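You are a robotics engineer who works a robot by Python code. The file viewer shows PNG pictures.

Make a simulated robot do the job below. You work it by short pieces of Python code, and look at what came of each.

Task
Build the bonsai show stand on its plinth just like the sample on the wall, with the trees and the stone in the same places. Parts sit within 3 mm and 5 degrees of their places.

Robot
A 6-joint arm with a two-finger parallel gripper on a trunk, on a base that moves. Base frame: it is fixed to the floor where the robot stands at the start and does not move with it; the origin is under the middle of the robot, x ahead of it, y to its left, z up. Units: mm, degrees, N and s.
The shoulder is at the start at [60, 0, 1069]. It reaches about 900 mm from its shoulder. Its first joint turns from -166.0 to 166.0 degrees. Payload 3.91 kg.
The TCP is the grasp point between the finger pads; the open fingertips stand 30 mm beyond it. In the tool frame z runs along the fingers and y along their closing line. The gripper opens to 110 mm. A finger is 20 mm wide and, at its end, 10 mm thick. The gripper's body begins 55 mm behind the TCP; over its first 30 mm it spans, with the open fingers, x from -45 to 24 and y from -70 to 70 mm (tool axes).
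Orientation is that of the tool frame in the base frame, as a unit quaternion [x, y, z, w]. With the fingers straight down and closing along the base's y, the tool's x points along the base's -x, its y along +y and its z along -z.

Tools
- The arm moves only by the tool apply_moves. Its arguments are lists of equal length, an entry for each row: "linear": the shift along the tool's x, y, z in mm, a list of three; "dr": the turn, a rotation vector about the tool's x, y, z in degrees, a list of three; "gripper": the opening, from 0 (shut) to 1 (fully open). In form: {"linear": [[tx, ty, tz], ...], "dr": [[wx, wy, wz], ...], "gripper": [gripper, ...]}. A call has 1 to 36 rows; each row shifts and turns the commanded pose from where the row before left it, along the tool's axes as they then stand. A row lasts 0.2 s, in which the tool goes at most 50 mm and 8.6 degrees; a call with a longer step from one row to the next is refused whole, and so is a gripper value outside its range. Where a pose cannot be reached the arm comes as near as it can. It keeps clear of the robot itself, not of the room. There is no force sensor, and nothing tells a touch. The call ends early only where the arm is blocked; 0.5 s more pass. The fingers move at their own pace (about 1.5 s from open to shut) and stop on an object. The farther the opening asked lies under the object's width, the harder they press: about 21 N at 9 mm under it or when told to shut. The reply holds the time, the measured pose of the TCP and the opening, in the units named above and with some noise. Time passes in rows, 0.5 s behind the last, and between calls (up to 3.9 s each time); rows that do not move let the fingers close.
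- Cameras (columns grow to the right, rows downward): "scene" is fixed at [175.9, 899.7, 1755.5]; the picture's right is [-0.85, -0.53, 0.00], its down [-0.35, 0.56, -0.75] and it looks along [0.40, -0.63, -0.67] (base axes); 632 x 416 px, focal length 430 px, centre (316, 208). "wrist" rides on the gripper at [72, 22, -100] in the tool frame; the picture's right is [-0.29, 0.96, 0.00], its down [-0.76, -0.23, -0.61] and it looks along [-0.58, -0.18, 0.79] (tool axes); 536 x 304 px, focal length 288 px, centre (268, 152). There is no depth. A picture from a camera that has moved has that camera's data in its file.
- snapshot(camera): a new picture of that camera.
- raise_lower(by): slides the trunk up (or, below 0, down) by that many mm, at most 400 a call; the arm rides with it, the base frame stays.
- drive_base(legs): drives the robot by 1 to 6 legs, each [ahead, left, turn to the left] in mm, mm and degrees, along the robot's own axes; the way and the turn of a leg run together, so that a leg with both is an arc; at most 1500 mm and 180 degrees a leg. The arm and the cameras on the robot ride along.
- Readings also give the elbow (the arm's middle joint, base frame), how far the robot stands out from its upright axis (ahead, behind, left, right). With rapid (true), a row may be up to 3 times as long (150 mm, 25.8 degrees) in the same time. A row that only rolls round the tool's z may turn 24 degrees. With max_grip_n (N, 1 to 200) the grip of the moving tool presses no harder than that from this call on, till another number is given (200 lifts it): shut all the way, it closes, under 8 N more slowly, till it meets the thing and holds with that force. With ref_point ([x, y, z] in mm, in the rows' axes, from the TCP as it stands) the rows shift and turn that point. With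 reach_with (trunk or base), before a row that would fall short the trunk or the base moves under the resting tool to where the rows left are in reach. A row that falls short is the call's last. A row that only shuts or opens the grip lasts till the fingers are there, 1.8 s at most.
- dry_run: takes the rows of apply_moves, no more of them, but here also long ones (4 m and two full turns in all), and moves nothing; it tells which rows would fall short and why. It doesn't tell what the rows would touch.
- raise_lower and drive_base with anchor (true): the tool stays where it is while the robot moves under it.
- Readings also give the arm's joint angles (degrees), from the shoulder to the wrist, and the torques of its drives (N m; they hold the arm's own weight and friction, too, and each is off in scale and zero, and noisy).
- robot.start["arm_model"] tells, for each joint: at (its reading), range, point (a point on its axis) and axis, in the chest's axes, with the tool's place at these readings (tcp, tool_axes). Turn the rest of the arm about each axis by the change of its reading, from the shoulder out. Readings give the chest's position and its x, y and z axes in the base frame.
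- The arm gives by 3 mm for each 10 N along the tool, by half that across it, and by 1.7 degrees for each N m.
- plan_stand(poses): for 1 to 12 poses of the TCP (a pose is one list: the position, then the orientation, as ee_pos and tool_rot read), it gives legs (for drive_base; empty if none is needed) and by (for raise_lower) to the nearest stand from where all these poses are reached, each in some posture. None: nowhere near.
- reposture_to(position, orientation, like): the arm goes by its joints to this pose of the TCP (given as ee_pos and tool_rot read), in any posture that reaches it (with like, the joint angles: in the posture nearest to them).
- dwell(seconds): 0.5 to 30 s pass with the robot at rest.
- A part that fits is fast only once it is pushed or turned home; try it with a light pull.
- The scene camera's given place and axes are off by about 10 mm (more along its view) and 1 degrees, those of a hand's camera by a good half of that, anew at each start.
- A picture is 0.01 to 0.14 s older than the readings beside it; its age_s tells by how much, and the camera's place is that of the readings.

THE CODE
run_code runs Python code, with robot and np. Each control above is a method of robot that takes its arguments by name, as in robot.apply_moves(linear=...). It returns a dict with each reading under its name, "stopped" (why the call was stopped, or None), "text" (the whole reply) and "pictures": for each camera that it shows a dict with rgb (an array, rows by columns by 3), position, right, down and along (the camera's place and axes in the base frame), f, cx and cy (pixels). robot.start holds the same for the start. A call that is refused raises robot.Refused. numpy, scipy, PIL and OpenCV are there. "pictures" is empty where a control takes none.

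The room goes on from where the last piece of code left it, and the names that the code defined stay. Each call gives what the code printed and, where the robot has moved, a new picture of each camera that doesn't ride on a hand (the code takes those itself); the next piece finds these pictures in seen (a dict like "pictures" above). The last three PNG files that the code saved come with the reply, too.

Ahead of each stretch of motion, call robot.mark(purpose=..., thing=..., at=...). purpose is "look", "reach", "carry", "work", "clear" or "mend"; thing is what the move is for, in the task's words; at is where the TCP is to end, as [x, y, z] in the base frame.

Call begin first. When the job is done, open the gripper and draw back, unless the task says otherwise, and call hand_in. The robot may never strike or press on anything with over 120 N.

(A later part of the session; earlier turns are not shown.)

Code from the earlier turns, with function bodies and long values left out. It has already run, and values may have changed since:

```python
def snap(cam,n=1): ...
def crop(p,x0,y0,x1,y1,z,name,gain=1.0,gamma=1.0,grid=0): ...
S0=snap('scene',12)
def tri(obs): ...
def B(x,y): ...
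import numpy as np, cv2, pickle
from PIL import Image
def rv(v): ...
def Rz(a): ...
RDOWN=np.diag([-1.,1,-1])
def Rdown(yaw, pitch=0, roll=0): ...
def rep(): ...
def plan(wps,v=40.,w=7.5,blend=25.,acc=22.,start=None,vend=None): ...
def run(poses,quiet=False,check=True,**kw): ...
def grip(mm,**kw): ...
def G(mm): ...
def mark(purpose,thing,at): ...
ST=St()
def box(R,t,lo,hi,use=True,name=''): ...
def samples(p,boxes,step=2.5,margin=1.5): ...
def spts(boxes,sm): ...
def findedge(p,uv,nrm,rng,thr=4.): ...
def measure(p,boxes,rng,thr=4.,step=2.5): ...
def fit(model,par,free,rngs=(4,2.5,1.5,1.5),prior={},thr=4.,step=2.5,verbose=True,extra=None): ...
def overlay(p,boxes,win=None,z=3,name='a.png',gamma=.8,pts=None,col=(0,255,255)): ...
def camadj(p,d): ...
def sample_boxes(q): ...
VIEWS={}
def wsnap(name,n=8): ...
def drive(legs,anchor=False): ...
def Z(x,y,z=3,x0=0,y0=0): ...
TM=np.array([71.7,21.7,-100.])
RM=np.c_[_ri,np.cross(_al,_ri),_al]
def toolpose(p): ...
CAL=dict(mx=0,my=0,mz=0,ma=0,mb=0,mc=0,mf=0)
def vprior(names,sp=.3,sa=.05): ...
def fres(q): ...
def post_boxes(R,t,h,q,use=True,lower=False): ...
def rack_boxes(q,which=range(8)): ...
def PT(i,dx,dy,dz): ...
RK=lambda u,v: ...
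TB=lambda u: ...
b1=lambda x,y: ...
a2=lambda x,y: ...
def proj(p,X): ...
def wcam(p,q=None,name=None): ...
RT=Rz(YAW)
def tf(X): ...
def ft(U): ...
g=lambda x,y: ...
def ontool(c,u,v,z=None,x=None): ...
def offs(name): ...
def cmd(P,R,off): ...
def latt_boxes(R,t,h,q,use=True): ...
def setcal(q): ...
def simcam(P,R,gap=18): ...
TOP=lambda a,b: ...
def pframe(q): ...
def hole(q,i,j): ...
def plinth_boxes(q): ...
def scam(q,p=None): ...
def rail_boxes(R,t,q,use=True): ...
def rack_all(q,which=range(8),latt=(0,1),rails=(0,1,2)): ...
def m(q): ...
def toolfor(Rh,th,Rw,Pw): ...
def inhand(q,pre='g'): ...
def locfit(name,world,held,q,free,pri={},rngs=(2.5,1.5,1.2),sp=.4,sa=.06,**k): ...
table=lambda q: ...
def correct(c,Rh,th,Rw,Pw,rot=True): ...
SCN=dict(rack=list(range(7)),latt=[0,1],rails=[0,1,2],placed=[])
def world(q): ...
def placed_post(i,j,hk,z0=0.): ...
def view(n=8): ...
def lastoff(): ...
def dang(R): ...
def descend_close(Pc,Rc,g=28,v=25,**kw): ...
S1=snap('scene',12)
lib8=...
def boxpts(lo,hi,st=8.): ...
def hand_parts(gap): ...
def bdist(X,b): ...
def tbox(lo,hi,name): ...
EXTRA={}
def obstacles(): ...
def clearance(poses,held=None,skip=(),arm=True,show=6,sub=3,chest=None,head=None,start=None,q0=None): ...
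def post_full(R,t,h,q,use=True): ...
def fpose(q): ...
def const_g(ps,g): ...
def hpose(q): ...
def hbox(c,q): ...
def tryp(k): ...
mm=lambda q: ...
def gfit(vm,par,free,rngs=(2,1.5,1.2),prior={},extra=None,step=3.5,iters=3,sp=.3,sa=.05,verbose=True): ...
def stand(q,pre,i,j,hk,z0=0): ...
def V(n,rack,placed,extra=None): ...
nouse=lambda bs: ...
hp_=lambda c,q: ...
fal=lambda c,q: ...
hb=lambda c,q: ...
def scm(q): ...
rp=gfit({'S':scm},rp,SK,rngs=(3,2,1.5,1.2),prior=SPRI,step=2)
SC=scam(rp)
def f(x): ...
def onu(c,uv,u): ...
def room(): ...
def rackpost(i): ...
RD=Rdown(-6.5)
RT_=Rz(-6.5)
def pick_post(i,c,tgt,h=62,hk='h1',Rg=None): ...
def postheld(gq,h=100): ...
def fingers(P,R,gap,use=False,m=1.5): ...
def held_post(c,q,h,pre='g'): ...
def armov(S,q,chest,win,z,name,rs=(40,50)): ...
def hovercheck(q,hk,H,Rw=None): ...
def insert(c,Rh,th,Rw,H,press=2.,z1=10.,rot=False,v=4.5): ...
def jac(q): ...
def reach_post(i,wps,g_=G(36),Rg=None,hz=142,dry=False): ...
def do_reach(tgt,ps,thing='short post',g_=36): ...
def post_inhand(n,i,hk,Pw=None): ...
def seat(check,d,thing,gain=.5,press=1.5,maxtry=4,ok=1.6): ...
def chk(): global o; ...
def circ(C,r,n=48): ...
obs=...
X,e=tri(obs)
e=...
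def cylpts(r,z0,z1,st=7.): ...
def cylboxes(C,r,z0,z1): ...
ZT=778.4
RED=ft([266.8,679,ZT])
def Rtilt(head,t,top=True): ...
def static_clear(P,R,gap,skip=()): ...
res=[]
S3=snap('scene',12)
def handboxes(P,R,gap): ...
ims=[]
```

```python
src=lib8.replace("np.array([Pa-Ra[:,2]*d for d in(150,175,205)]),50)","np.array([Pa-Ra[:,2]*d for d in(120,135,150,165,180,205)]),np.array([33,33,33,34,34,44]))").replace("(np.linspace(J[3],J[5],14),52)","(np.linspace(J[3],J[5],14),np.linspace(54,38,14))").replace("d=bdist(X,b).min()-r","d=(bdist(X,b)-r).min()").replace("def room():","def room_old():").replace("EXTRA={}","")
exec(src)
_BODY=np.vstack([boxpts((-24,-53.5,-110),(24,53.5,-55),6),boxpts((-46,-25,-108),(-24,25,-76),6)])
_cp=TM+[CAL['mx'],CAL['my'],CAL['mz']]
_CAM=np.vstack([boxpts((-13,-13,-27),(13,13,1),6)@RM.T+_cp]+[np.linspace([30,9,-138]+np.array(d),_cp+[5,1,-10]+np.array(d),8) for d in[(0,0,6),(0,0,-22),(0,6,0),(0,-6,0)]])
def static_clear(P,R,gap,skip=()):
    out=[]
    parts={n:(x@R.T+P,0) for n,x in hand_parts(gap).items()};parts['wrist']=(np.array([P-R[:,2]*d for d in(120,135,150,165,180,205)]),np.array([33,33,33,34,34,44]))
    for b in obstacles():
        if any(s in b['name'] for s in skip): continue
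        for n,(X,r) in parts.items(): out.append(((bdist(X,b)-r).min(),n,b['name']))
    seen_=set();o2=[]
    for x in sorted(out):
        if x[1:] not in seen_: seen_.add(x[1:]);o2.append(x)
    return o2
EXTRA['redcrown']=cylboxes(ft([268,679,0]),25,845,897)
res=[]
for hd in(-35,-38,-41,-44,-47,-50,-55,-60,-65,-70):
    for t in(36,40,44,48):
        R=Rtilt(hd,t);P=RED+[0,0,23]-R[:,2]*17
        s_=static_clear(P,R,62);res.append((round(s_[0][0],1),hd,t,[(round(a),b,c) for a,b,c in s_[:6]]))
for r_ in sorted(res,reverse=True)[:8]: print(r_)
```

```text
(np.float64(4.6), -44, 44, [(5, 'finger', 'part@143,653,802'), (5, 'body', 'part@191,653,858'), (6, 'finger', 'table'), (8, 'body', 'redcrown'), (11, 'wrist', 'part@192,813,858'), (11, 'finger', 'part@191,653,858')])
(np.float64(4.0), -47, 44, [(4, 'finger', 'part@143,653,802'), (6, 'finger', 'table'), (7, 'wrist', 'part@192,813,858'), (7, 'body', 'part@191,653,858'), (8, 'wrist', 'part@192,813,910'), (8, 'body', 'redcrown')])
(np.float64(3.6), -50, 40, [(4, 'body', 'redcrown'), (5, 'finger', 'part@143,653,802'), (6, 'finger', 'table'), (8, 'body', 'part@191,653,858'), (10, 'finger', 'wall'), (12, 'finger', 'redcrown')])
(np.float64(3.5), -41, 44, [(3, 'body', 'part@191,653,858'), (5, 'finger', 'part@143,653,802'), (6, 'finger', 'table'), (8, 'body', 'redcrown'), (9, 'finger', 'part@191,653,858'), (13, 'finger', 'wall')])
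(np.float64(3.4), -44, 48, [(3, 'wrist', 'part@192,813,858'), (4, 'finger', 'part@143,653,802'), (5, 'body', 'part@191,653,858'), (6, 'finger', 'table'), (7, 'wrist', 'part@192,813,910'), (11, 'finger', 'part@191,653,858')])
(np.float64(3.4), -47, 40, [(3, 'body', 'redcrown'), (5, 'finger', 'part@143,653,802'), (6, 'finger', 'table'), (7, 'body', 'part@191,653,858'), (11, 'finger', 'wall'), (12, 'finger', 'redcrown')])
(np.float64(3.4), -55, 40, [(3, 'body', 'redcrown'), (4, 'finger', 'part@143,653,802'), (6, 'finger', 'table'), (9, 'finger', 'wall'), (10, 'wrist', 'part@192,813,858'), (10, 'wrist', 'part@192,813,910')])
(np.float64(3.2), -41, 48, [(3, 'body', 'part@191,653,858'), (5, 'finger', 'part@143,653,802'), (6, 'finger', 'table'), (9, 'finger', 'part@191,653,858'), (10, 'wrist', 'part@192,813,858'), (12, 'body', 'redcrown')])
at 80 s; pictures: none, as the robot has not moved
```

```python
EXTRA['redpot']=cylboxes(RED,25,ZT,808)
OFF=np.array([-.6,1.2,0.6])
P=ST.Pc.copy()
tgt,ps=reach_post(2,[(P+[0,0,30],None,None,30),(P+RT@[-25,0,0]+[0,0,90],None,None),(ft([40,620,975]),RD,None),(ft([-5,550,975]),RD,None),(ft([-5,410,975]),RD,None)])
```

```text
clr 7 row 2/20 ('finger', 'part@191,653,858')
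  clr 11 row 2/20 ('finger', 'part@191,653,910')
  clr 14 row 19/20 ('finger', 'part@65,214,897')
  clr 14 row 19/20 ('finger', 'part@65,214,845')
  clr 18 row 0/20 ('body', 'part@191,653,910')
  q min [-24.  14.  70.  -0.  48. -29.   0.] max [ 36.  54. 118.   0.  61.  30.   0.] maxstep [8. 5. 8. 0. 3. 8.]
at 80 s; pictures: none, as the robot has not moved
```

```python
o=do_reach(tgt,ps)
gq,o=pick_post(2,o[0],tgt,66);overlay(*o,(160,0,400,200),4,'b.png')
assert 16.5<ST.gap<18.5
H=hole(rp,-1,1);Pt,Rt=toolfor(*inhand(gq),RT_,H+[0,0,12.5]);P=ST.Pc.copy();Pt=Pt-[-1.2,2.4,0]
ps=plan([(P+[0,0,18],None,0,14),(P+[0,0,70],None,0),(ft([40,310,935]),Rt,0),(ft([-5,420,930]),Rt,0),(ft([-5,580,925]),Rt,0),(ft([70,770,918]),Rt,0),(Pt+[0,0,26],Rt,0,28),(Pt,Rt,0,10)],blend=40)
clearance(ps[2:],postheld(gq),show=4,start=ps[1])
mark('carry','short post',Pt-[0,0,12])
run(ps);gq,o,d=hovercheck(gq,'h1',H);overlay(*o,None,3,'a.png');
```

```text
t 85.9 P [ 449.5 -350.2  938.1] meas-cmd [0.31 0.61 0.79] [-0.11  0.12  0.08] gap 35.5 q [ 35.7  33.9   0.   97.5  -0.2  48.5 -29.1] stopped None
tool-post [ 0.16 -0.66 -0.31] [-0.08  0.08  0.03]
t 87.9 P [ 448.6 -347.7  859.9] meas-cmd [-0.51  2.44 -1.72] [-0.41  0.21 -0.01] gap 17.8 q [ 35.4  43.8   0.   99.2  -0.5  36.9 -28.5] stopped None
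expected [-0.54 -1.31 64.31] -0.0404971372453438
n [978] med [0.24]
w34x=-0.84(0.03)  w34y=0.18(0.04)  w34z=0.35(0.04)  w34a=0.03(0.02)  w34b=0.03(0.03)  w34c=-0.01(0.01)  gx=-0.53(0.16)  gy=0.00(0.10)  gz=63.96(0.39)  ga=-0.01(0.19)  gb=0.08(0.12)
  clr 4 row 20/21 ('held', 'part@143,653,802')
  clr 28 row 0/21 ('finger', 'part@65,154,845')
  clr 31 row 0/21 ('held', 'part@165,229,787')
  clr 31 row 18/21 ('wrist', 'wallshelf')
  q min [-39.  22.  65.  -0.  38. -29.   0.] max [ 36.  57. 120.   0.  60.  46.   0.] maxstep [8. 4. 8. 0. 4. 8.]
t 93.4 P [544.3 240.4 884.7] meas-cmd [-1.97  0.2  -0.85] [-0.2   0.21  0.08] gap 17.5 q [-39.1  56.3   0.   66.1   0.   57.7  45.6] stopped None
n [218] med [0.15]
w35x=-0.42(0.11)  w35y=0.13(0.08)  w35z=-0.51(0.21)  w35a=0.05(0.04)  w35b=0.00(0.06)  w35c=-0.02(0.02)  gx=-0.44(0.11)  gy=-0.04(0.09)  ga=-0.08(0.14)  gb=0.16(0.08)
foot-hole [-0.62 -2.98 10.96] tilt [-0.08  0.29  0.02] gap 17.5
at 93 s; pictures: scene, b.png, a.png
```

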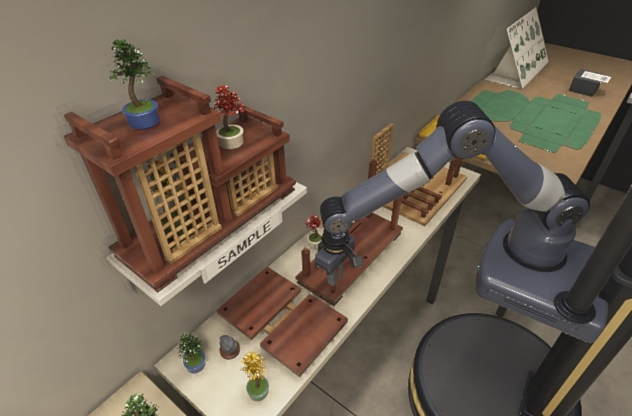

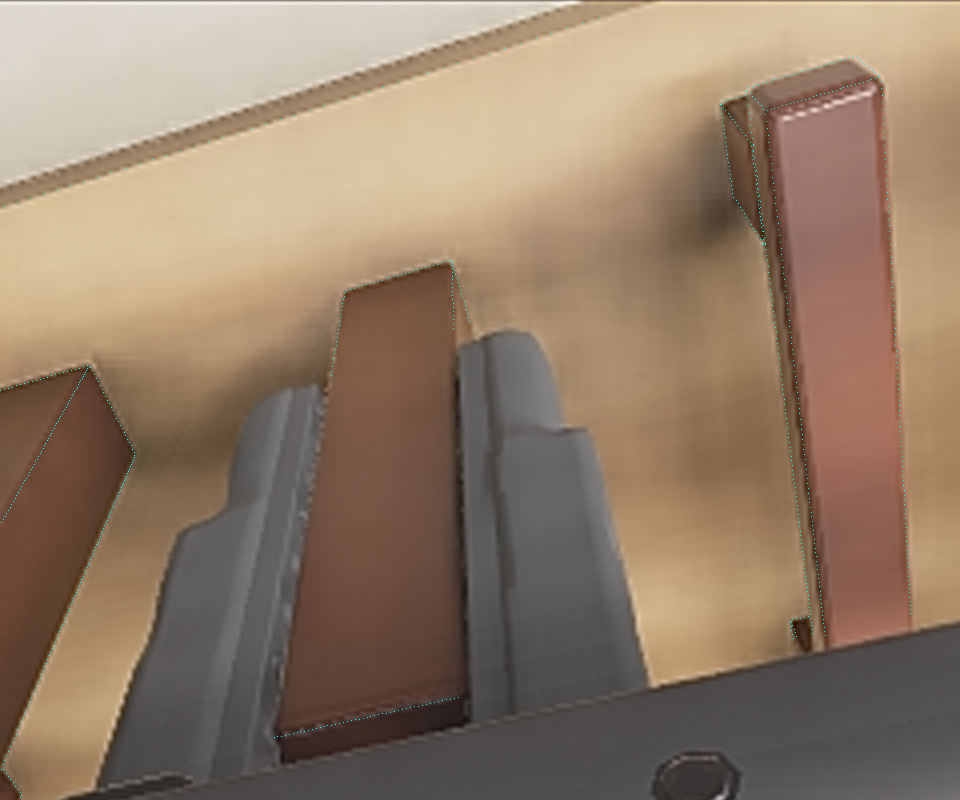

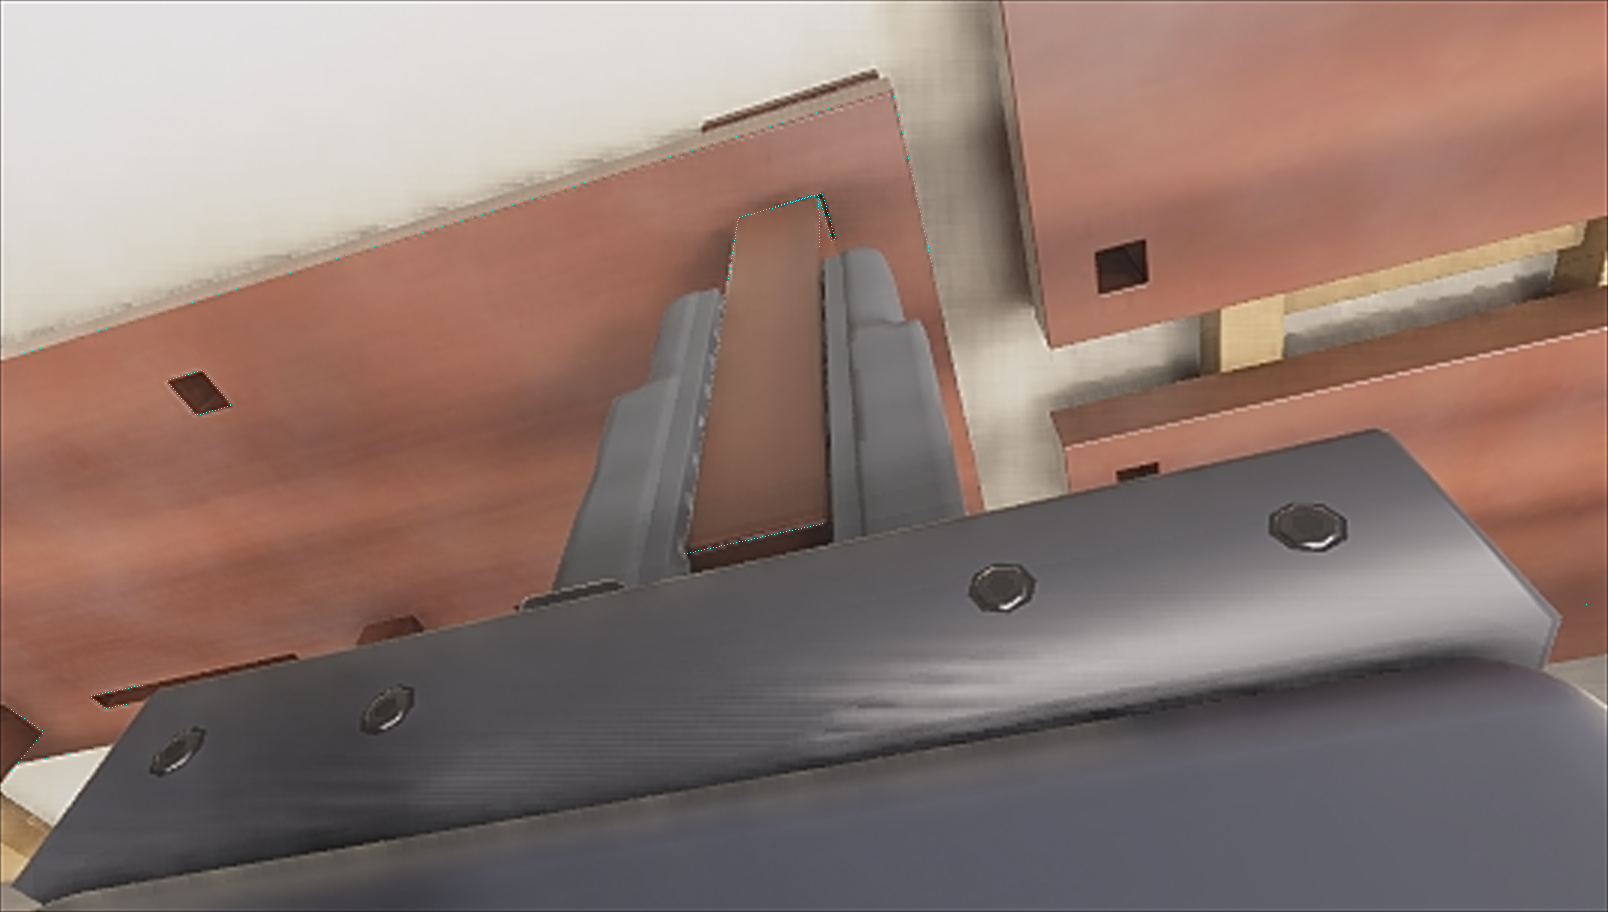

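```python
def align(check,d,tol=1.3,gain=.75,zmin=10.5,n=2):
    for k in range(n):
        if np.abs(d[:2]).max()<tol: break
        run([(ST.Pc+RT@np.r_[-d[:2]*gain,0]+[0,0,min(0,zmin-d[2])],ST.Rc,ST.g)],quiet=True);d=check()
    return d
d=align(chk,d)
print(seat(chk,d,'short post',gain=.7));overlay(*o,(160,0,400,200),4,'a.png');
```

```text
n [215] med [0.14]
w36x=0.83(0.11)  w36y=-0.64(0.13)  w36z=-0.64(0.22)  w36a=0.08(0.04)  w36b=-0.00(0.06)  w36c=0.02(0.03)  gx=-0.40(0.08)  gy=-0.08(0.10)  ga=-0.13(0.14)  gb=0.19(0.07)
foot-hole [ 0.3   0.5  11.58] tilt [-0.01  0.24  0.04] gap 17.5
n [190] med [0.13]
w37x=0.57(0.11)  w37y=-0.16(0.08)  w37z=-0.24(0.20)  w37a=0.01(0.05)  w37b=-0.04(0.06)  w37c=-0.05(0.04)  gx=-0.50(0.07)  gy=-0.07(0.10)  ga=-0.12(0.14)  gb=0.16(0.07)
foot-hole [ 0.19 -0.03  1.21] tilt [0.16 0.26 0.06] gap 17.5
   load 2.3 [ -0.01 -14.11   0.12  -4.07  -0.3   -0.44   0.  ]
True
at 95 s; pictures: scene, a.png
```

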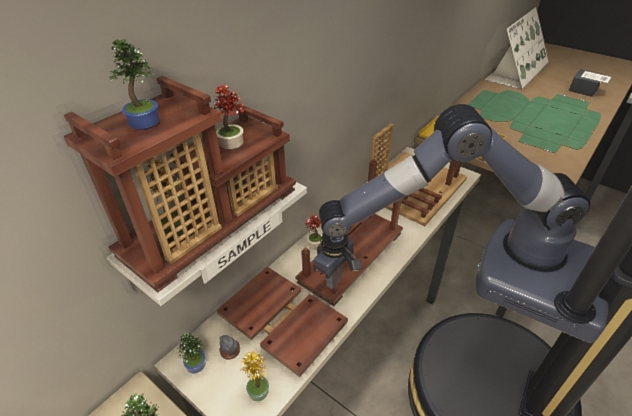

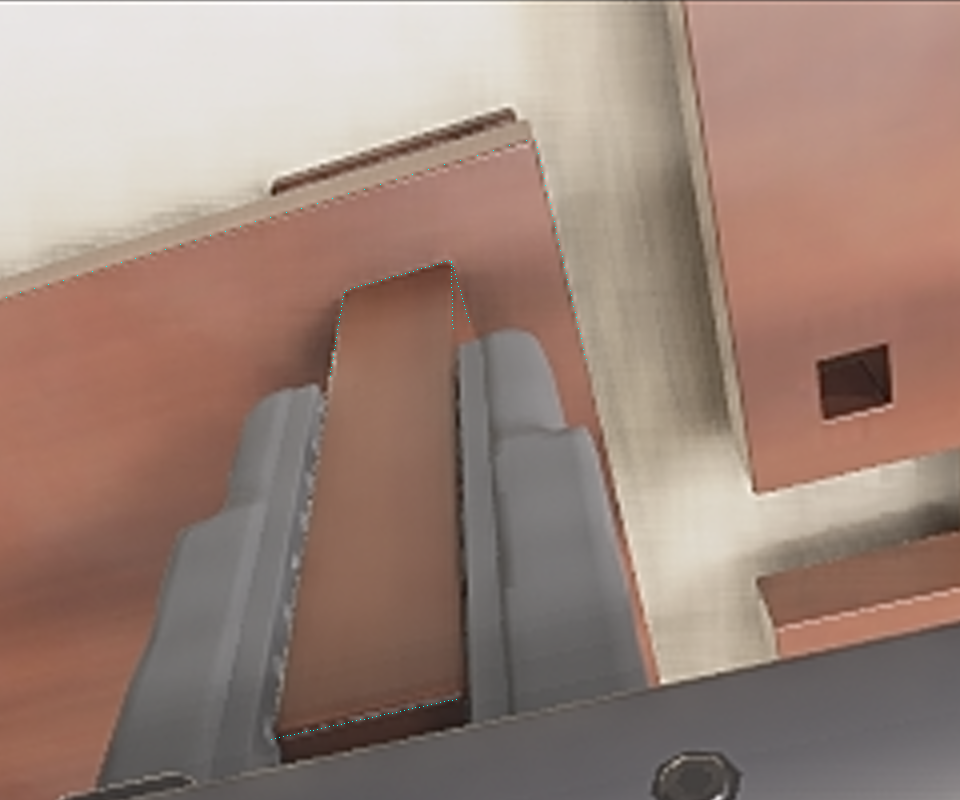

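```python
SCN['placed'].append(lambda q:stand(q,'B3',-1,1,'h1'))
P=ST.Pc.copy()
tgt,ps=reach_post(1,[(P+RT@[-6,0,0]+[0,0,25],None,None,28),(P+RT@[-55,0,0]+[0,0,70],None,None),(ft([-5,570,975]),RD,None),(ft([-5,410,975]),RD,None)])
o=do_reach(tgt,ps)
gq,o=pick_post(1,o[0],tgt,66);overlay(*o,(160,0,400,200),4,'b.png')
assert 16.5<ST.gap<18.5
H=hole(rp,-1,0);Pt,Rt=toolfor(*inhand(gq),RT_,H+[0,0,13]);P=ST.Pc.copy();Pt=Pt-[-1.3,1.3,0]
ps=plan([(P+[0,0,18],None,0,14),(P+[0,0,70],None,0),(ft([40,300,935]),Rt,0),(ft([-5,420,930]),Rt,0),(ft([-5,580,925]),Rt,0),(ft([50,650,918]),Rt,0),(Pt+[0,0,26],Rt,0,28),(Pt,Rt,0,10)],blend=40)
clearance(ps[2:],postheld(gq),show=4,start=ps[1])
mark('carry','short post',Pt-[0,0,12])
run(ps);gq,o,d=hovercheck(gq,'h1',H);overlay(*o,None,3,'a.png');
```

```text
clr 9 row 1/23 ('finger', 'part@96,813,858')
  clr 13 row 1/23 ('finger', 'part@96,813,910')
  clr 14 row 22/23 ('finger', 'part@65,154,897')
  clr 14 row 22/23 ('finger', 'part@65,154,845')
  clr 18 row 0/23 ('body', 'part@96,813,910')
  q min [-42.  14.  66.  -0.  48. -36.   0.] max [ 43.  57. 118.   0.  59.  49.   0.] maxstep [8. 5. 7. 0. 3. 8.]
t 101.3 P [ 442.4 -410.   938.5] meas-cmd [-0.05  0.37  1.19] [0.01 0.11 0.08] gap 35.7 q [ 42.6  37.6   0.   90.6  -0.2  51.9 -36. ] stopped None
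tool-post [ 0.52 -1.74  1.13] [-0.02  0.18  0.03]
t 103.3 P [ 441.  -409.1  862.2] meas-cmd [-1.12 -0.51  2.02] [ 0.2  -0.06  0.1 ] gap 17.5 q [ 42.6  46.7   0.   92.4   0.5  40.9 -36.5] stopped None
expected [-0.27 -0.7  65.8 ] 0.26776777354110787
n [570] med [0.16]
w39x=0.24(0.04)  w39y=0.81(0.06)  w39z=-0.26(0.04)  w39a=0.01(0.03)  w39b=0.06(0.04)  w39c=-0.07(0.02)  gx=0.05(0.16)  gy=0.17(0.10)  gz=65.53(0.39)  ga=-0.01(0.19)  gb=0.40(0.12)
  clr 5 row 19/20 ('held', 'part@143,653,802')
  clr 26 row 0/20 ('held', 'part@165,229,787')
  clr 28 row 0/20 ('finger', 'part@65,94,845')
  clr 32 row 0/20 ('finger', 'part@65,94,897')
  q min [-28.  22.  89.  -0.  37. -36.   0.] max [ 42.  45. 121.   0.  49.  34.   0.] maxstep [7. 4. 7. 0. 3. 8.]
t 108.8 P [527.   82.  889.6] meas-cmd [-1.4  -0.14  1.98] [0.04 0.16 0.08] gap 17.3 q [-24.9  44.3   0.   89.8   0.   45.6  31.5] stopped None
n [546] med [0.22]
w40x=-0.66(0.05)  w40y=0.39(0.13)  w40z=-0.27(0.08)  w40a=0.01(0.03)  w40b=-0.02(0.04)  w40c=0.04(0.02)  gx=0.14(0.09)  gy=0.01(0.09)  ga=-0.08(0.15)  gb=0.49(0.07)
foot-hole [-0.51 -1.44 14.35] tilt [0.13 0.15 0.06] gap 17.3
at 109 s; pictures: scene, b.png, a.png
```

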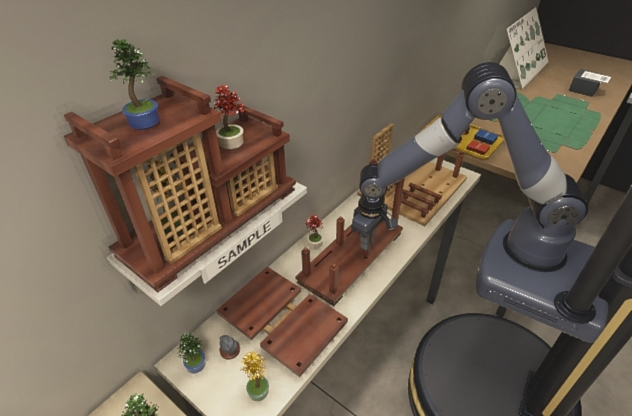

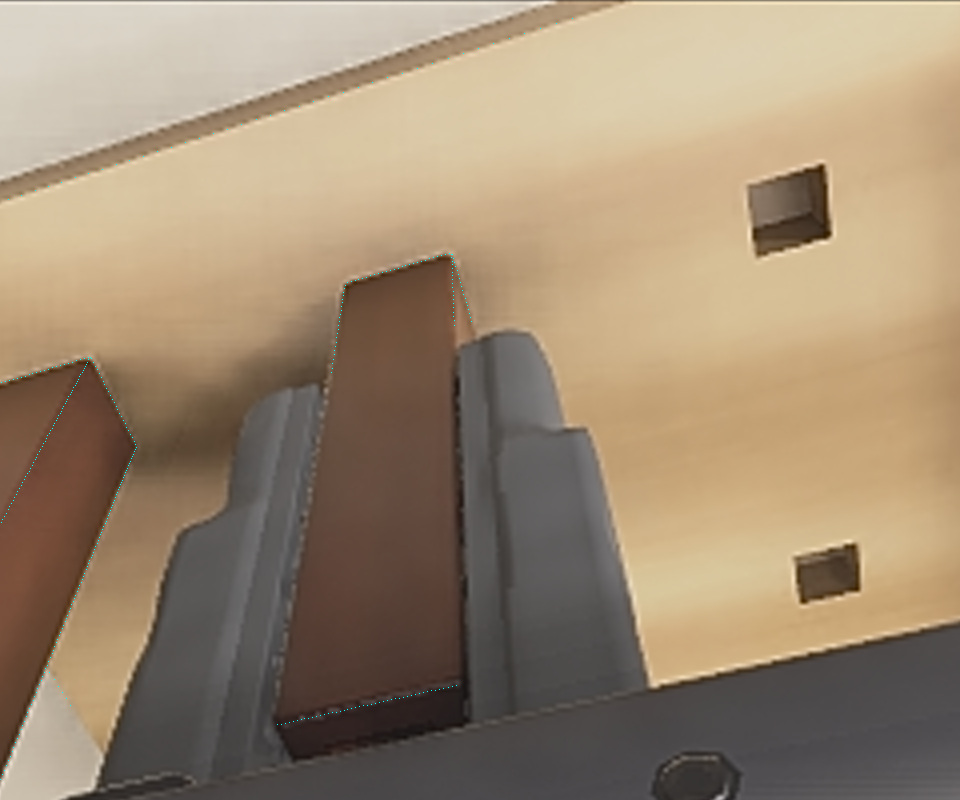

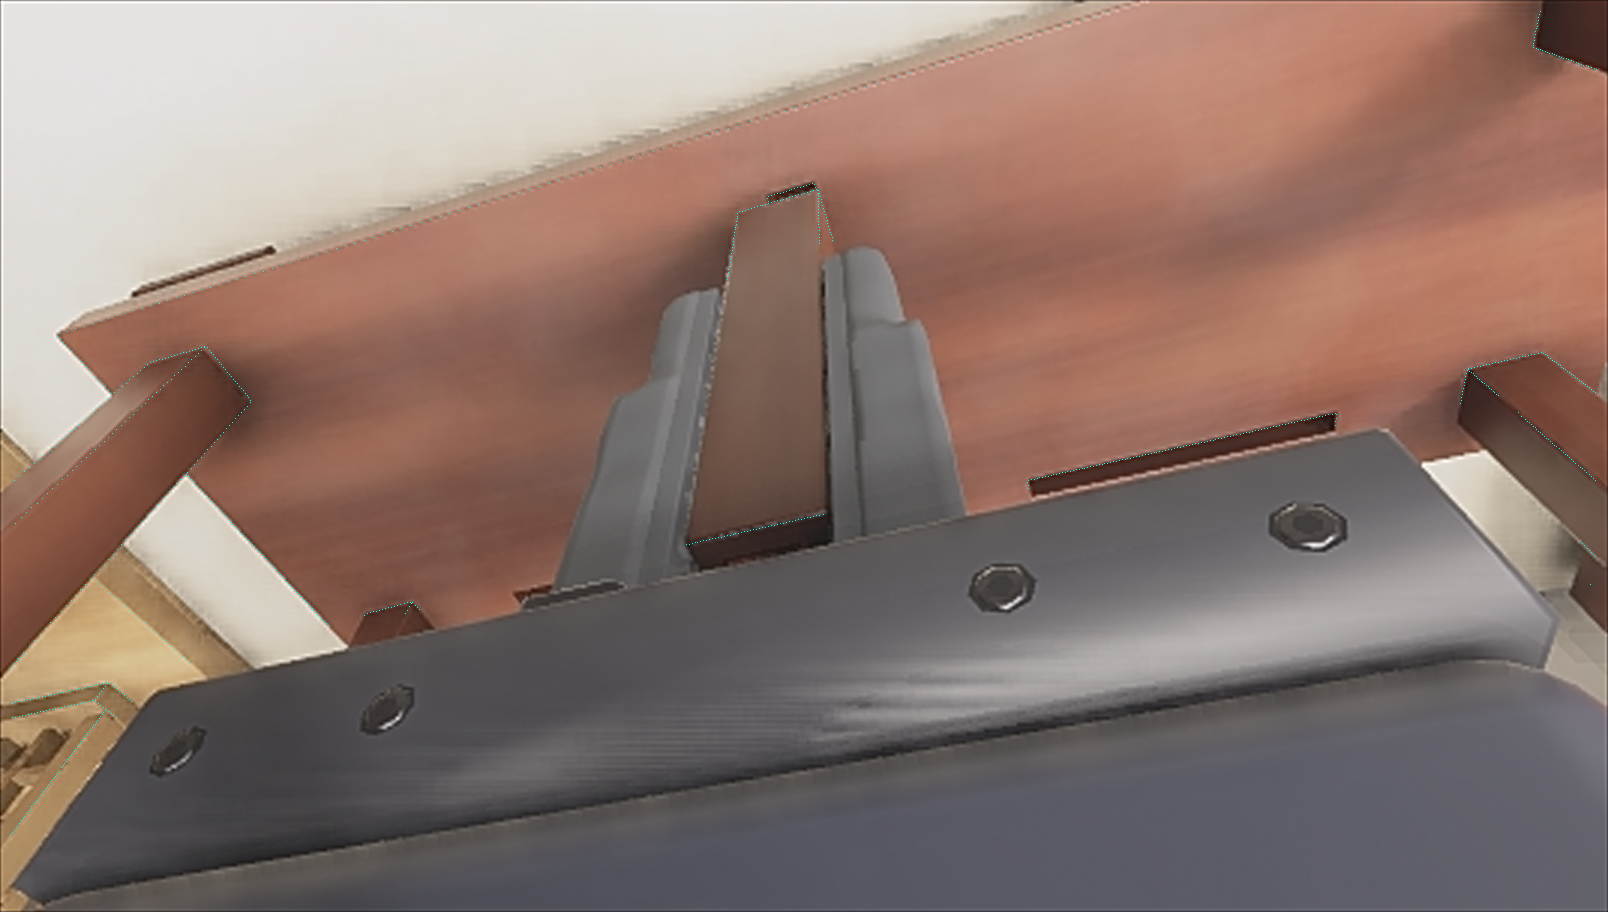

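```python
print(seat(chk,d,'short post',gain=.6));overlay(*o,(160,0,400,200),4,'a.png');
```

```text
n [407] med [0.2]
w41x=-0.28(0.05)  w41y=-0.01(0.12)  w41z=-0.62(0.07)  w41a=0.05(0.03)  w41b=-0.00(0.04)  w41c=-0.02(0.02)  gx=0.08(0.07)  gy=-0.11(0.11)  ga=-0.13(0.14)  gb=0.49(0.07)
foot-hole [-0.8  -0.49  0.47] tilt [0.25 0.11 0.02] gap 17.3
   load 2.2 [  0.92 -12.16  -0.01  -2.93  -0.27  -0.1   -0.03]
True
at 110 s; pictures: scene, a.png
```

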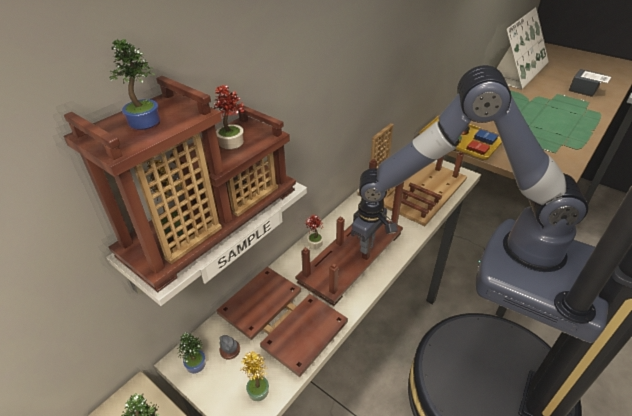

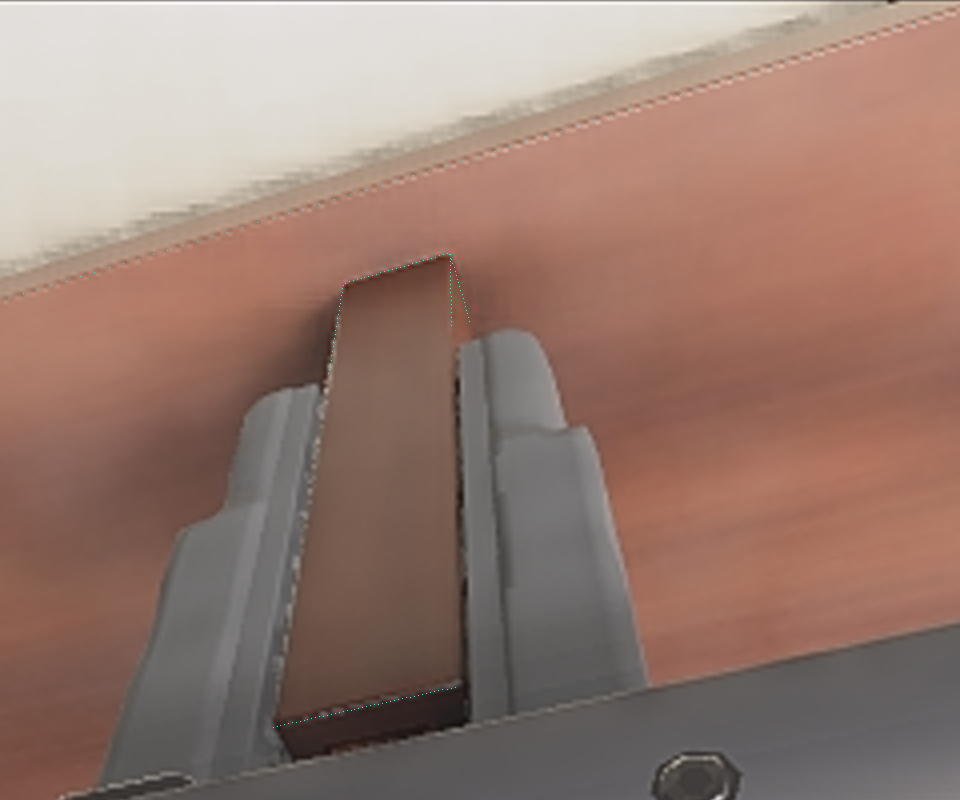

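```python
SCN['placed'].append(lambda q:stand(q,'B4',-1,0,'h1'))
RL=Rdown(-6.5+90)
EV=RT_[:,1];EU=RT_[:,0]
def Rlean(th): return rv(-EV*th)@RL
print(RT_.T@Rlean(12)[:,2])
Ltop=ft([rp['l0u'],rp['l0v'],rp['rz']+rp['l0h']])
Rg=Rlean(12);GP=Ltop-[0,0,9];Pg=GP-Rg[:,2]*20
print([(round(a),b,c) for a,b,c in static_clear(Pg,Rg,34)[:6]])
Ph=Pg+[0,0,38]-EU*9
P=ST.Pc.copy()
ps=const_g(plan([(P+[0,0,35],None,None,30),(P+[0,0,130],None,None),(ft([125,600,1100]),Rdown(-6.5+15),None),(ft([215,380,1105]),Rlean(8),None),(Ph+[0,0,25]-EU*10,Rg,None),(Ph,Rg,None,18)],blend=35),G(34))
clearance(ps,start=(ST.Pc,ST.Rc,G(34)),show=8)
```

```text
[ 0.21  0.   -0.98]
[(6, 'body', 'wall'), (9, 'finger', 'part@275,298,907'), (14, 'finger', 'wall'), (39, 'wrist', 'wall'), (65, 'body', 'part@275,298,907'), (79, 'cam', 'wall')]
  clr 8 row 0/22 ('finger', 'part@95,653,858')
  clr 12 row 2/22 ('finger', 'part@95,653,910')
  clr 15 row 21/22 ('body', 'wall')
  clr 18 row 0/22 ('body', 'part@95,653,910')
  clr 22 row 0/22 ('body', 'part@95,653,858')
  clr 23 row 21/22 ('finger', 'wall')
  clr 23 row 21/22 ('finger', 'part@275,298,907')
  clr 37 row 0/22 ('finger', 'part@143,653,802')
  q min [ -25.   26.   65.   -2.   45. -104.    0.] max [19. 45. 89.  3. 77. 32.  0.] maxstep [ 4.  4.  3.  1.  6. 10.]
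at 110 s; pictures: none, as the robot has not moved
```

```python
mark('clear','short post',P+[0,0,130]);grip(34,quiet=True)
mark('reach','big lattice',Pg);run(ps)
n=view();q,o=locfit(n,world,None,rp,[]);c=o[0];print('tool-target',RT.T@(c['P']-Ph),dang(c['R']@Rg.T))
overlay(*o,None,3,'a.png');
```

```text
t 115.8 P [ 653.2 -286.1 1059.9] meas-cmd [-0.55  1.53  0.34] [0.1  0.21 0.23] gap 33.3 q [  19.1   39.1    0.    64.6    3.    64.9 -103.7] stopped None
n [740] med [0.21]
w42x=-0.15(0.11)  w42y=-0.66(0.17)  w42z=0.16(0.19)  w42a=0.07(0.03)  w42b=0.08(0.03)  w42c=0.03(0.02)
tool-target [0.3  1.04 0.25] [0.24 0.3  0.26]
at 116 s; pictures: scene, a.png
```

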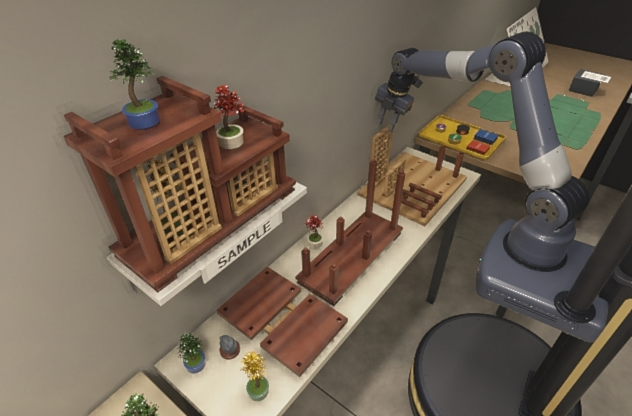

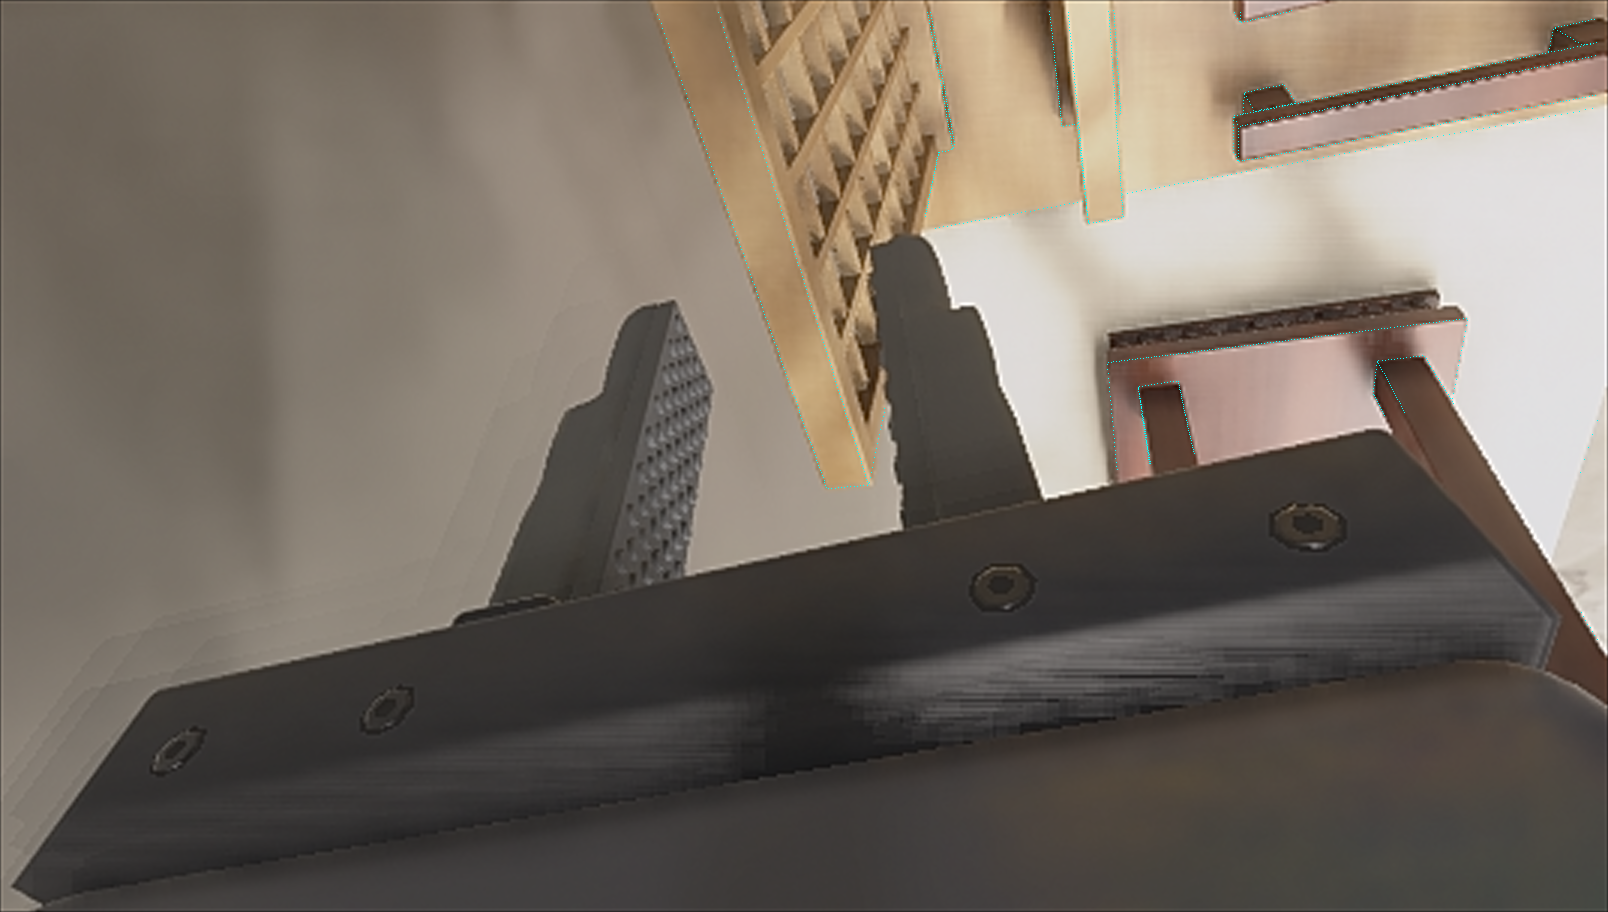

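```python
Pc=ST.Pc+(Pg-EU*1.0-c['P'])
run(const_g(plan([(Pc+[0,0,14],None,None),(Pc,None,None)],v=16,blend=8),ST.g));grip(0)
n=view();q,o=locfit(n,world,None,rp,[]);c=o[0];print('tool-target',RT.T@(c['P']-Pg),dang(c['R']@Rg.T));print(ST.last['joint torques'])
overlay(*o,None,3,'a.png');
```

```text
t 117.0 P [ 661.4 -289.9 1021.8] meas-cmd [ 0.12 -0.36  0.49] [0.11 0.37 0.23] gap 33.3 q [  19.1   42.6    0.    65.9    3.1   60.3 -103.9] stopped None
t 117.8 P [ 661.3 -290.1 1022.2] meas-cmd [ 0.02 -0.56  0.89] [-0.23  0.22  0.28] gap 12.1 q [  19.    42.4    0.    66.1    2.7   59.9 -103.7] stopped None
n [649] med [0.26]
w43x=0.68(0.09)  w43y=-0.37(0.17)  w43z=1.12(0.16)  w43a=0.06(0.04)  w43b=0.20(0.03)  w43c=0.05(0.02)
tool-target [-0.54 -1.1   1.54] [-0.14  0.45  0.27]
[-0.96, -16.86, 0.43, -6.99, 0.04, -0.12, 0.0]
at 118 s; pictures: scene, a.png
```

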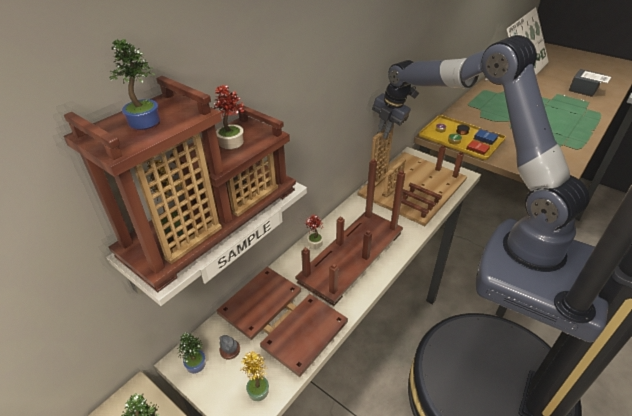

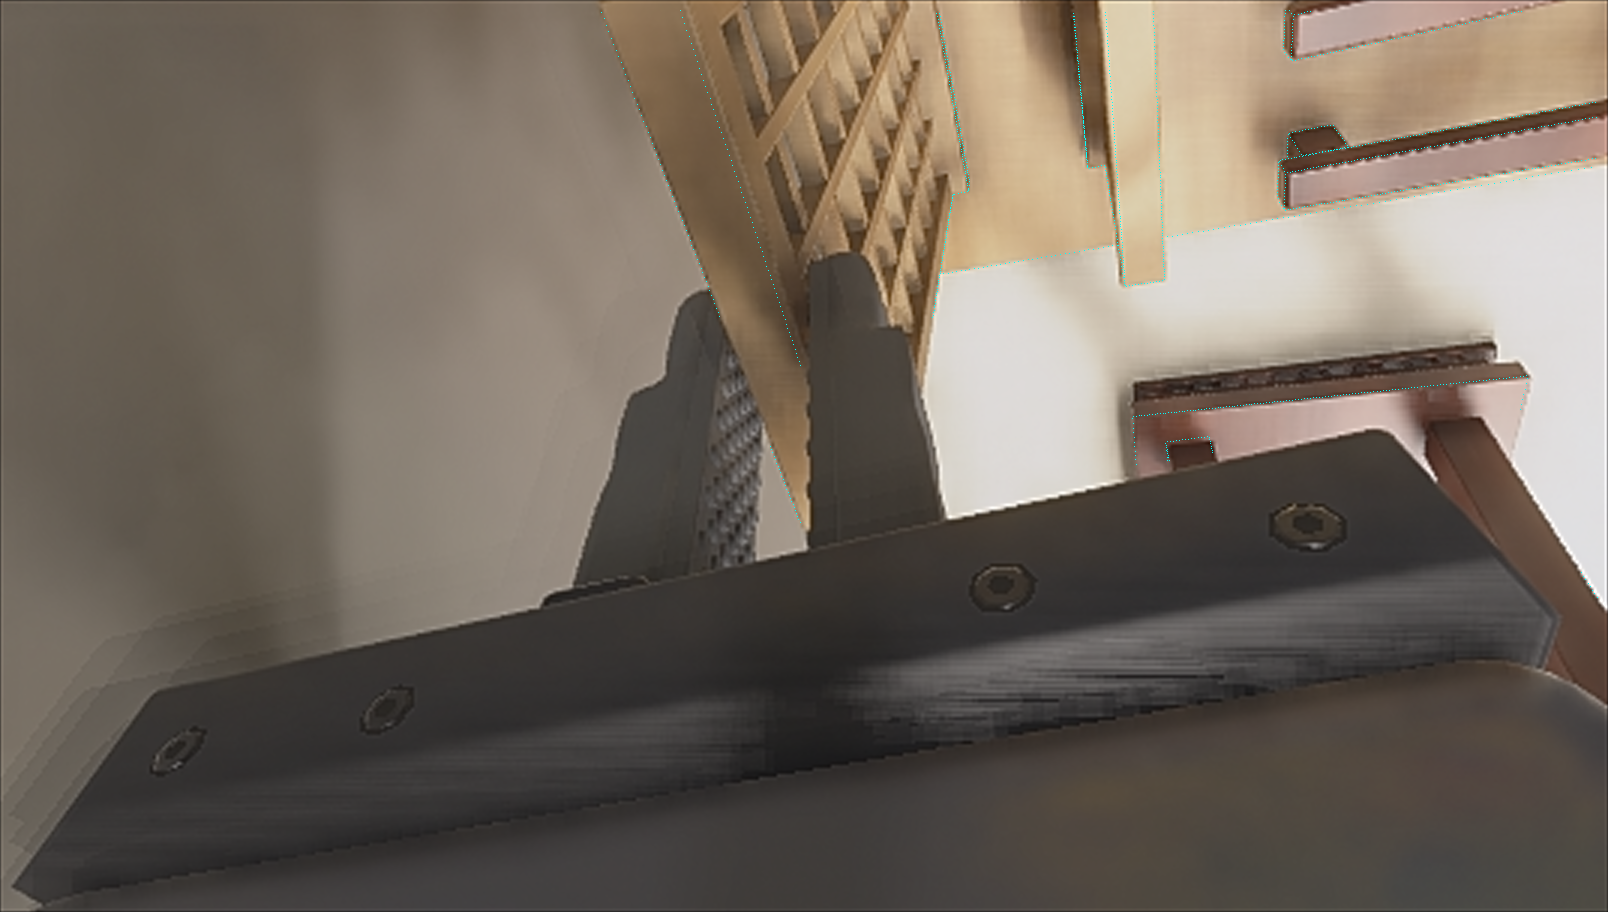

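```python
off=(c['P']-ST.Pc,c['R']@ST.Rc.T);GPm=c['P']+c['R'][:,2]*20
def lp(du,dz,th):
    R=Rlean(th);return cmd(GPm+EU*du+[0,0,dz]-R[:,2]*20,R,off)
wps=[(*lp(-10,1,5),0),(*lp(-16,14,3),0),(*lp(-25,40,0),0,16)]
ps=plan(wps,v=9,w=2.5,blend=4)
SCN['latt'].remove(0);clearance(ps,show=3)
mark('carry','big lattice',ft([192,573,1036]))
run(ps)
n=view();q,o=locfit(n,world,None,rp,[]);c=o[0]
def linhand(q): return rv([q['ka'],q['kb'],q['kc']])@RDOWN@Rz(-90),np.array([q['kx'],q['ky'],q['kz']])
def held_latt(c,q):
    Rh,th=linhand(q);return latt_boxes(c['R']@Rh,c['P']+c['R']@th,q[q['hk']] if False else q['kh'],q)
c43=wcam('w43');th=c43['R'].T@(Ltop-c43['P']);print('top in tool',th)
lq=dict(rp,kx=th[0],ky=0,kz=th[2]+rp['l0h'],ka=0,kb=0,kc=0,kh=rp['l0h'])
overlay(c,o[1]+held_latt(c,lq),None,3,'a.png');
```

```text
clr 8 row 0/7 ('body', 'wall')
  clr 27 row 6/7 ('wrist', 'wall')
  clr 33 row 0/7 ('finger', 'wall')
  q min [  19.   43.   57.    0.   62. -103.    0.] max [  19.   44.   65.    2.   79. -102.    0.] maxstep [0. 1. 2. 1. 4. 0.]
t 119.6 P [ 641.3 -288.3 1062. ] meas-cmd [ 0.88 -1.09  0.28] [ 0.1   0.35 -0.03] gap 11.3 q [  18.8   43.3    0.    56.5    0.2   80.1 -102. ] stopped None
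n [620] med [0.26]
w44x=-0.57(0.14)  w44y=-0.73(0.21)  w44z=0.12(0.26)  w44a=-0.00(0.04)  w44b=0.09(0.03)  w44c=-0.01(0.03)
top in tool [-1.12 -2.18 12.79]
at 120 s; pictures: scene, a.png
```

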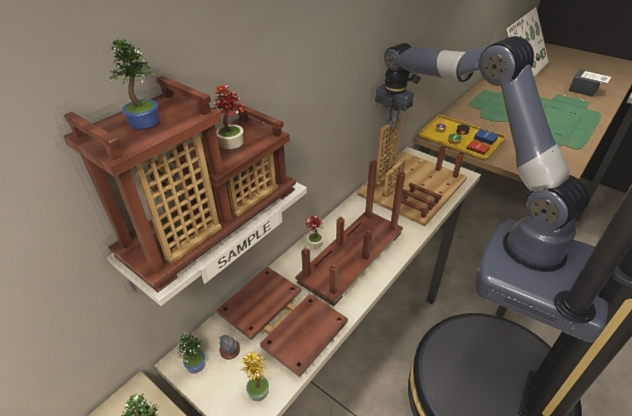

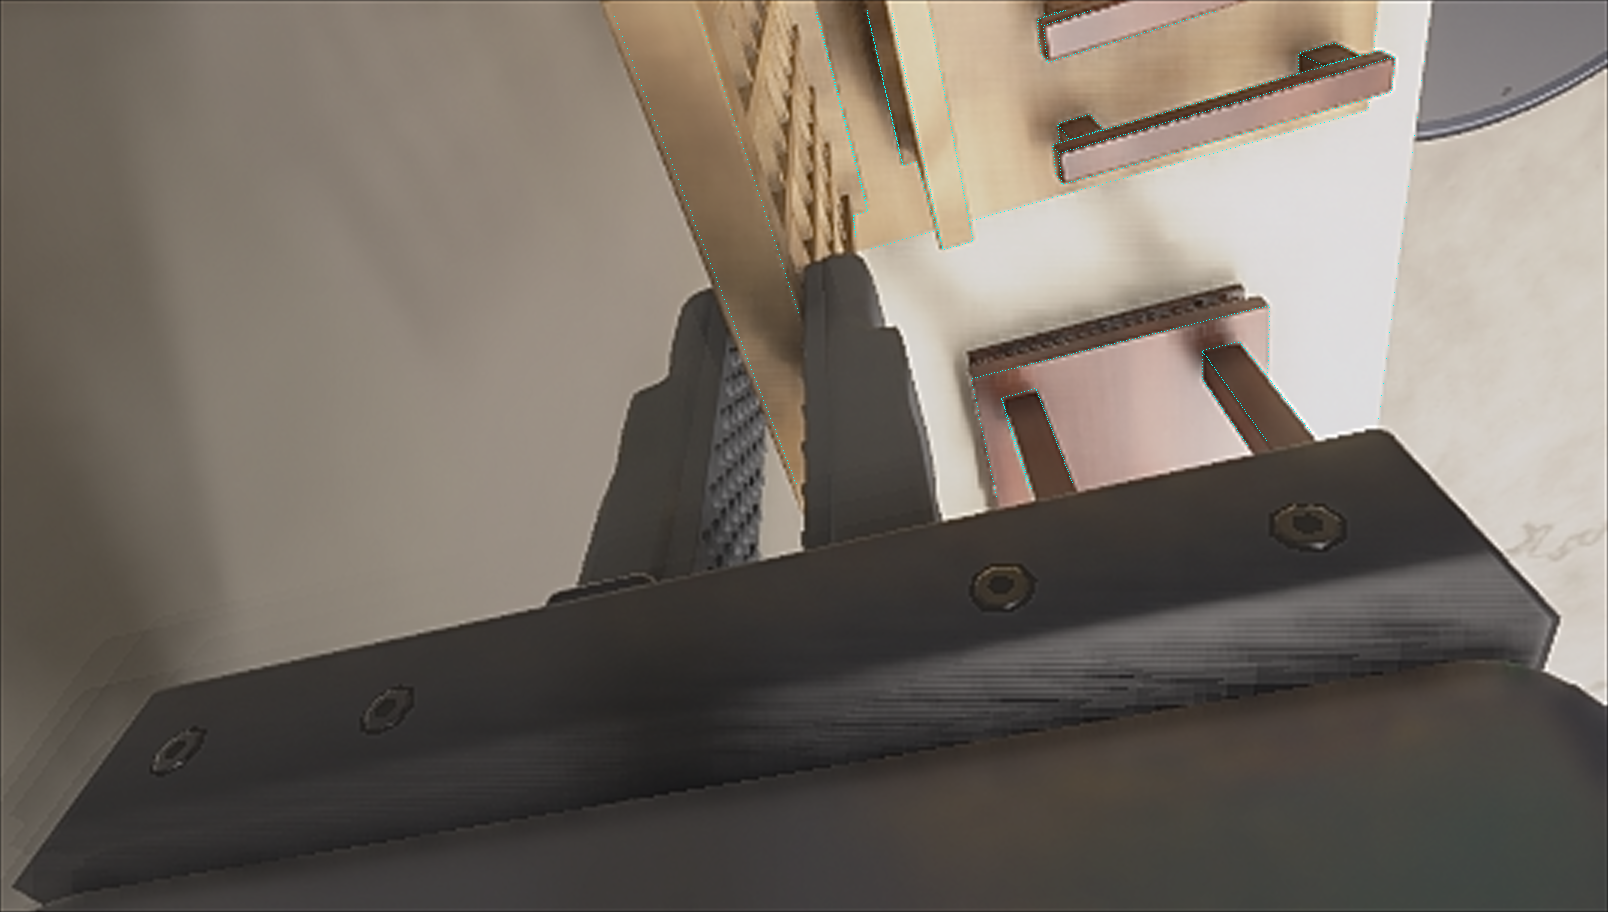

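```python
def held_latt(c,q):
    Rh,th=linhand(q);return latt_boxes(c['R']@Rh,c['P']+c['R']@th,q['kh'],q)
def lfit(n,q,sx=1.,sb=.6,sz=1.,verbose=True):
    q0=dict(q);ex=lambda q:[((linhand(q)[1]+linhand(q)[0][:,2]*q['kh'])-q0['ktop'])/np.array([sx,.25,sz])]
    q=dict(q);vp=vprior([n],.4,.06)
    for k in vp:q.setdefault(k,0.)
    def mm(q): c=wcam(n,q);return c,world(q)+held_latt(c,q)
    q=gfit({n:mm},q,['kx','ky','kz','ka','kb','kc'],rngs=(3,2,1.5,1.2),prior={'ka':(0,.8),'kb':(0,sb),'kc':(0,.3)},extra=ex,step=2,sp=.4,sa=.06,verbose=verbose)
    return q,mm(q)
lq['ktop']=np.array([-1.1,0,12.3]);lq['lt']=5.6
lq,o=lfit(n,lq)
def slot(j): R,t=pframe(rp);return t+R@[48,80*j,0]
H=slot(-1);Rh,th=linhand(lq);Pt,Rt=toolfor(Rh,th,RT_,H+[0,0,16]);off=(np.array([-1.,1.3,0.3]),off[1]);Pc,Rc=cmd(Pt,Rt,off)
lheld=lambda q:np.vstack([boxpts((-11,-59,0),(11,59,8),6),boxpts((-6,-59,8),(6,59,q['kh']),8),boxpts((-3,-40,-8),(3,40,0),6)])@linhand(q)[0].T+linhand(q)[1]
ps=plan([(ST.Pc+EV*40+[0,0,22],Rc,0),(Pc+EU*58+[0,0,22],Rc,0),(Pc+[0,0,18],Rc,0,22),(Pc,Rc,0,10)],blend=14,v=32,acc=16)
clearance(ps,lheld(lq),show=7)
```

```text
{'w44': (948, 0.26)}
kx=0.03(0.54)  ky=-0.01(0.09)  kz=225.66(0.55)  ka=-0.01(0.04)  kb=0.37(0.24)  kc=-0.00(0.08)
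   w44 [-0.8  -0.8   0.15  0.01  0.05 -0.03]
  clr 8 row 14/15 ('held', 'part@143,653,802')
  clr 12 row 13/15 ('held', 'part@191,492,917')
  clr 13 row 11/15 ('held', 'part@191,653,858')
  clr 15 row 8/15 ('body', 'wall')
  clr 16 row 14/15 ('held', 'part@191,492,1027')
  clr 17 row 12/15 ('held', 'part@191,653,910')
  clr 24 row 0/15 ('held', 'part@210,298,848')
  q min [ -11.   36.   54.    0.   73. -101.    0.] max [ 18.  44.  70.   1.  81. -72.   0.] maxstep [3. 3. 5. 0. 2. 3.]
at 120 s; pictures: none, as the robot has not moved
```

```python
run(ps)
def lchk(**k):
    global lq,o
    n=view();lq,o=lfit(n,lq,**k);c=o[0];Rh,th=linhand(lq);d=RT.T@(c['P']+c['R']@th-H);print('foot-slot',d,'tilt',RT.T@dang(c['R']@Rh@RT_.T),'gap',ST.gap);return d
d=lchk()
overlay(*o,(180,0,450,170),6,'a.png');crop(o[0],180,0,450,170,6,'b.png',gamma=.8);
```

```text
t 123.7 P [ 614.3   -7.2 1050.5] meas-cmd [-0.31  2.36  0.06] [-0.13 -0.1   0.12] gap 11.3 q [-11.4  36.6   0.   69.7   0.3  73.1 -71.9] stopped None
{'w45': (419, 0.2)}
kx=-0.16(0.47)  ky=0.26(0.08)  kz=225.97(0.55)  ka=-0.08(0.04)  kb=0.22(0.23)  kc=-0.05(0.07)
   w45 [ 0.38 -0.22  0.49  0.02  0.01  0.08]
foot-slot [ 2.52  1.58 15.36] tilt [ 0.33 -0.37 -0.11] gap 11.3
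at 124 s; pictures: scene, a.png, b.png
```

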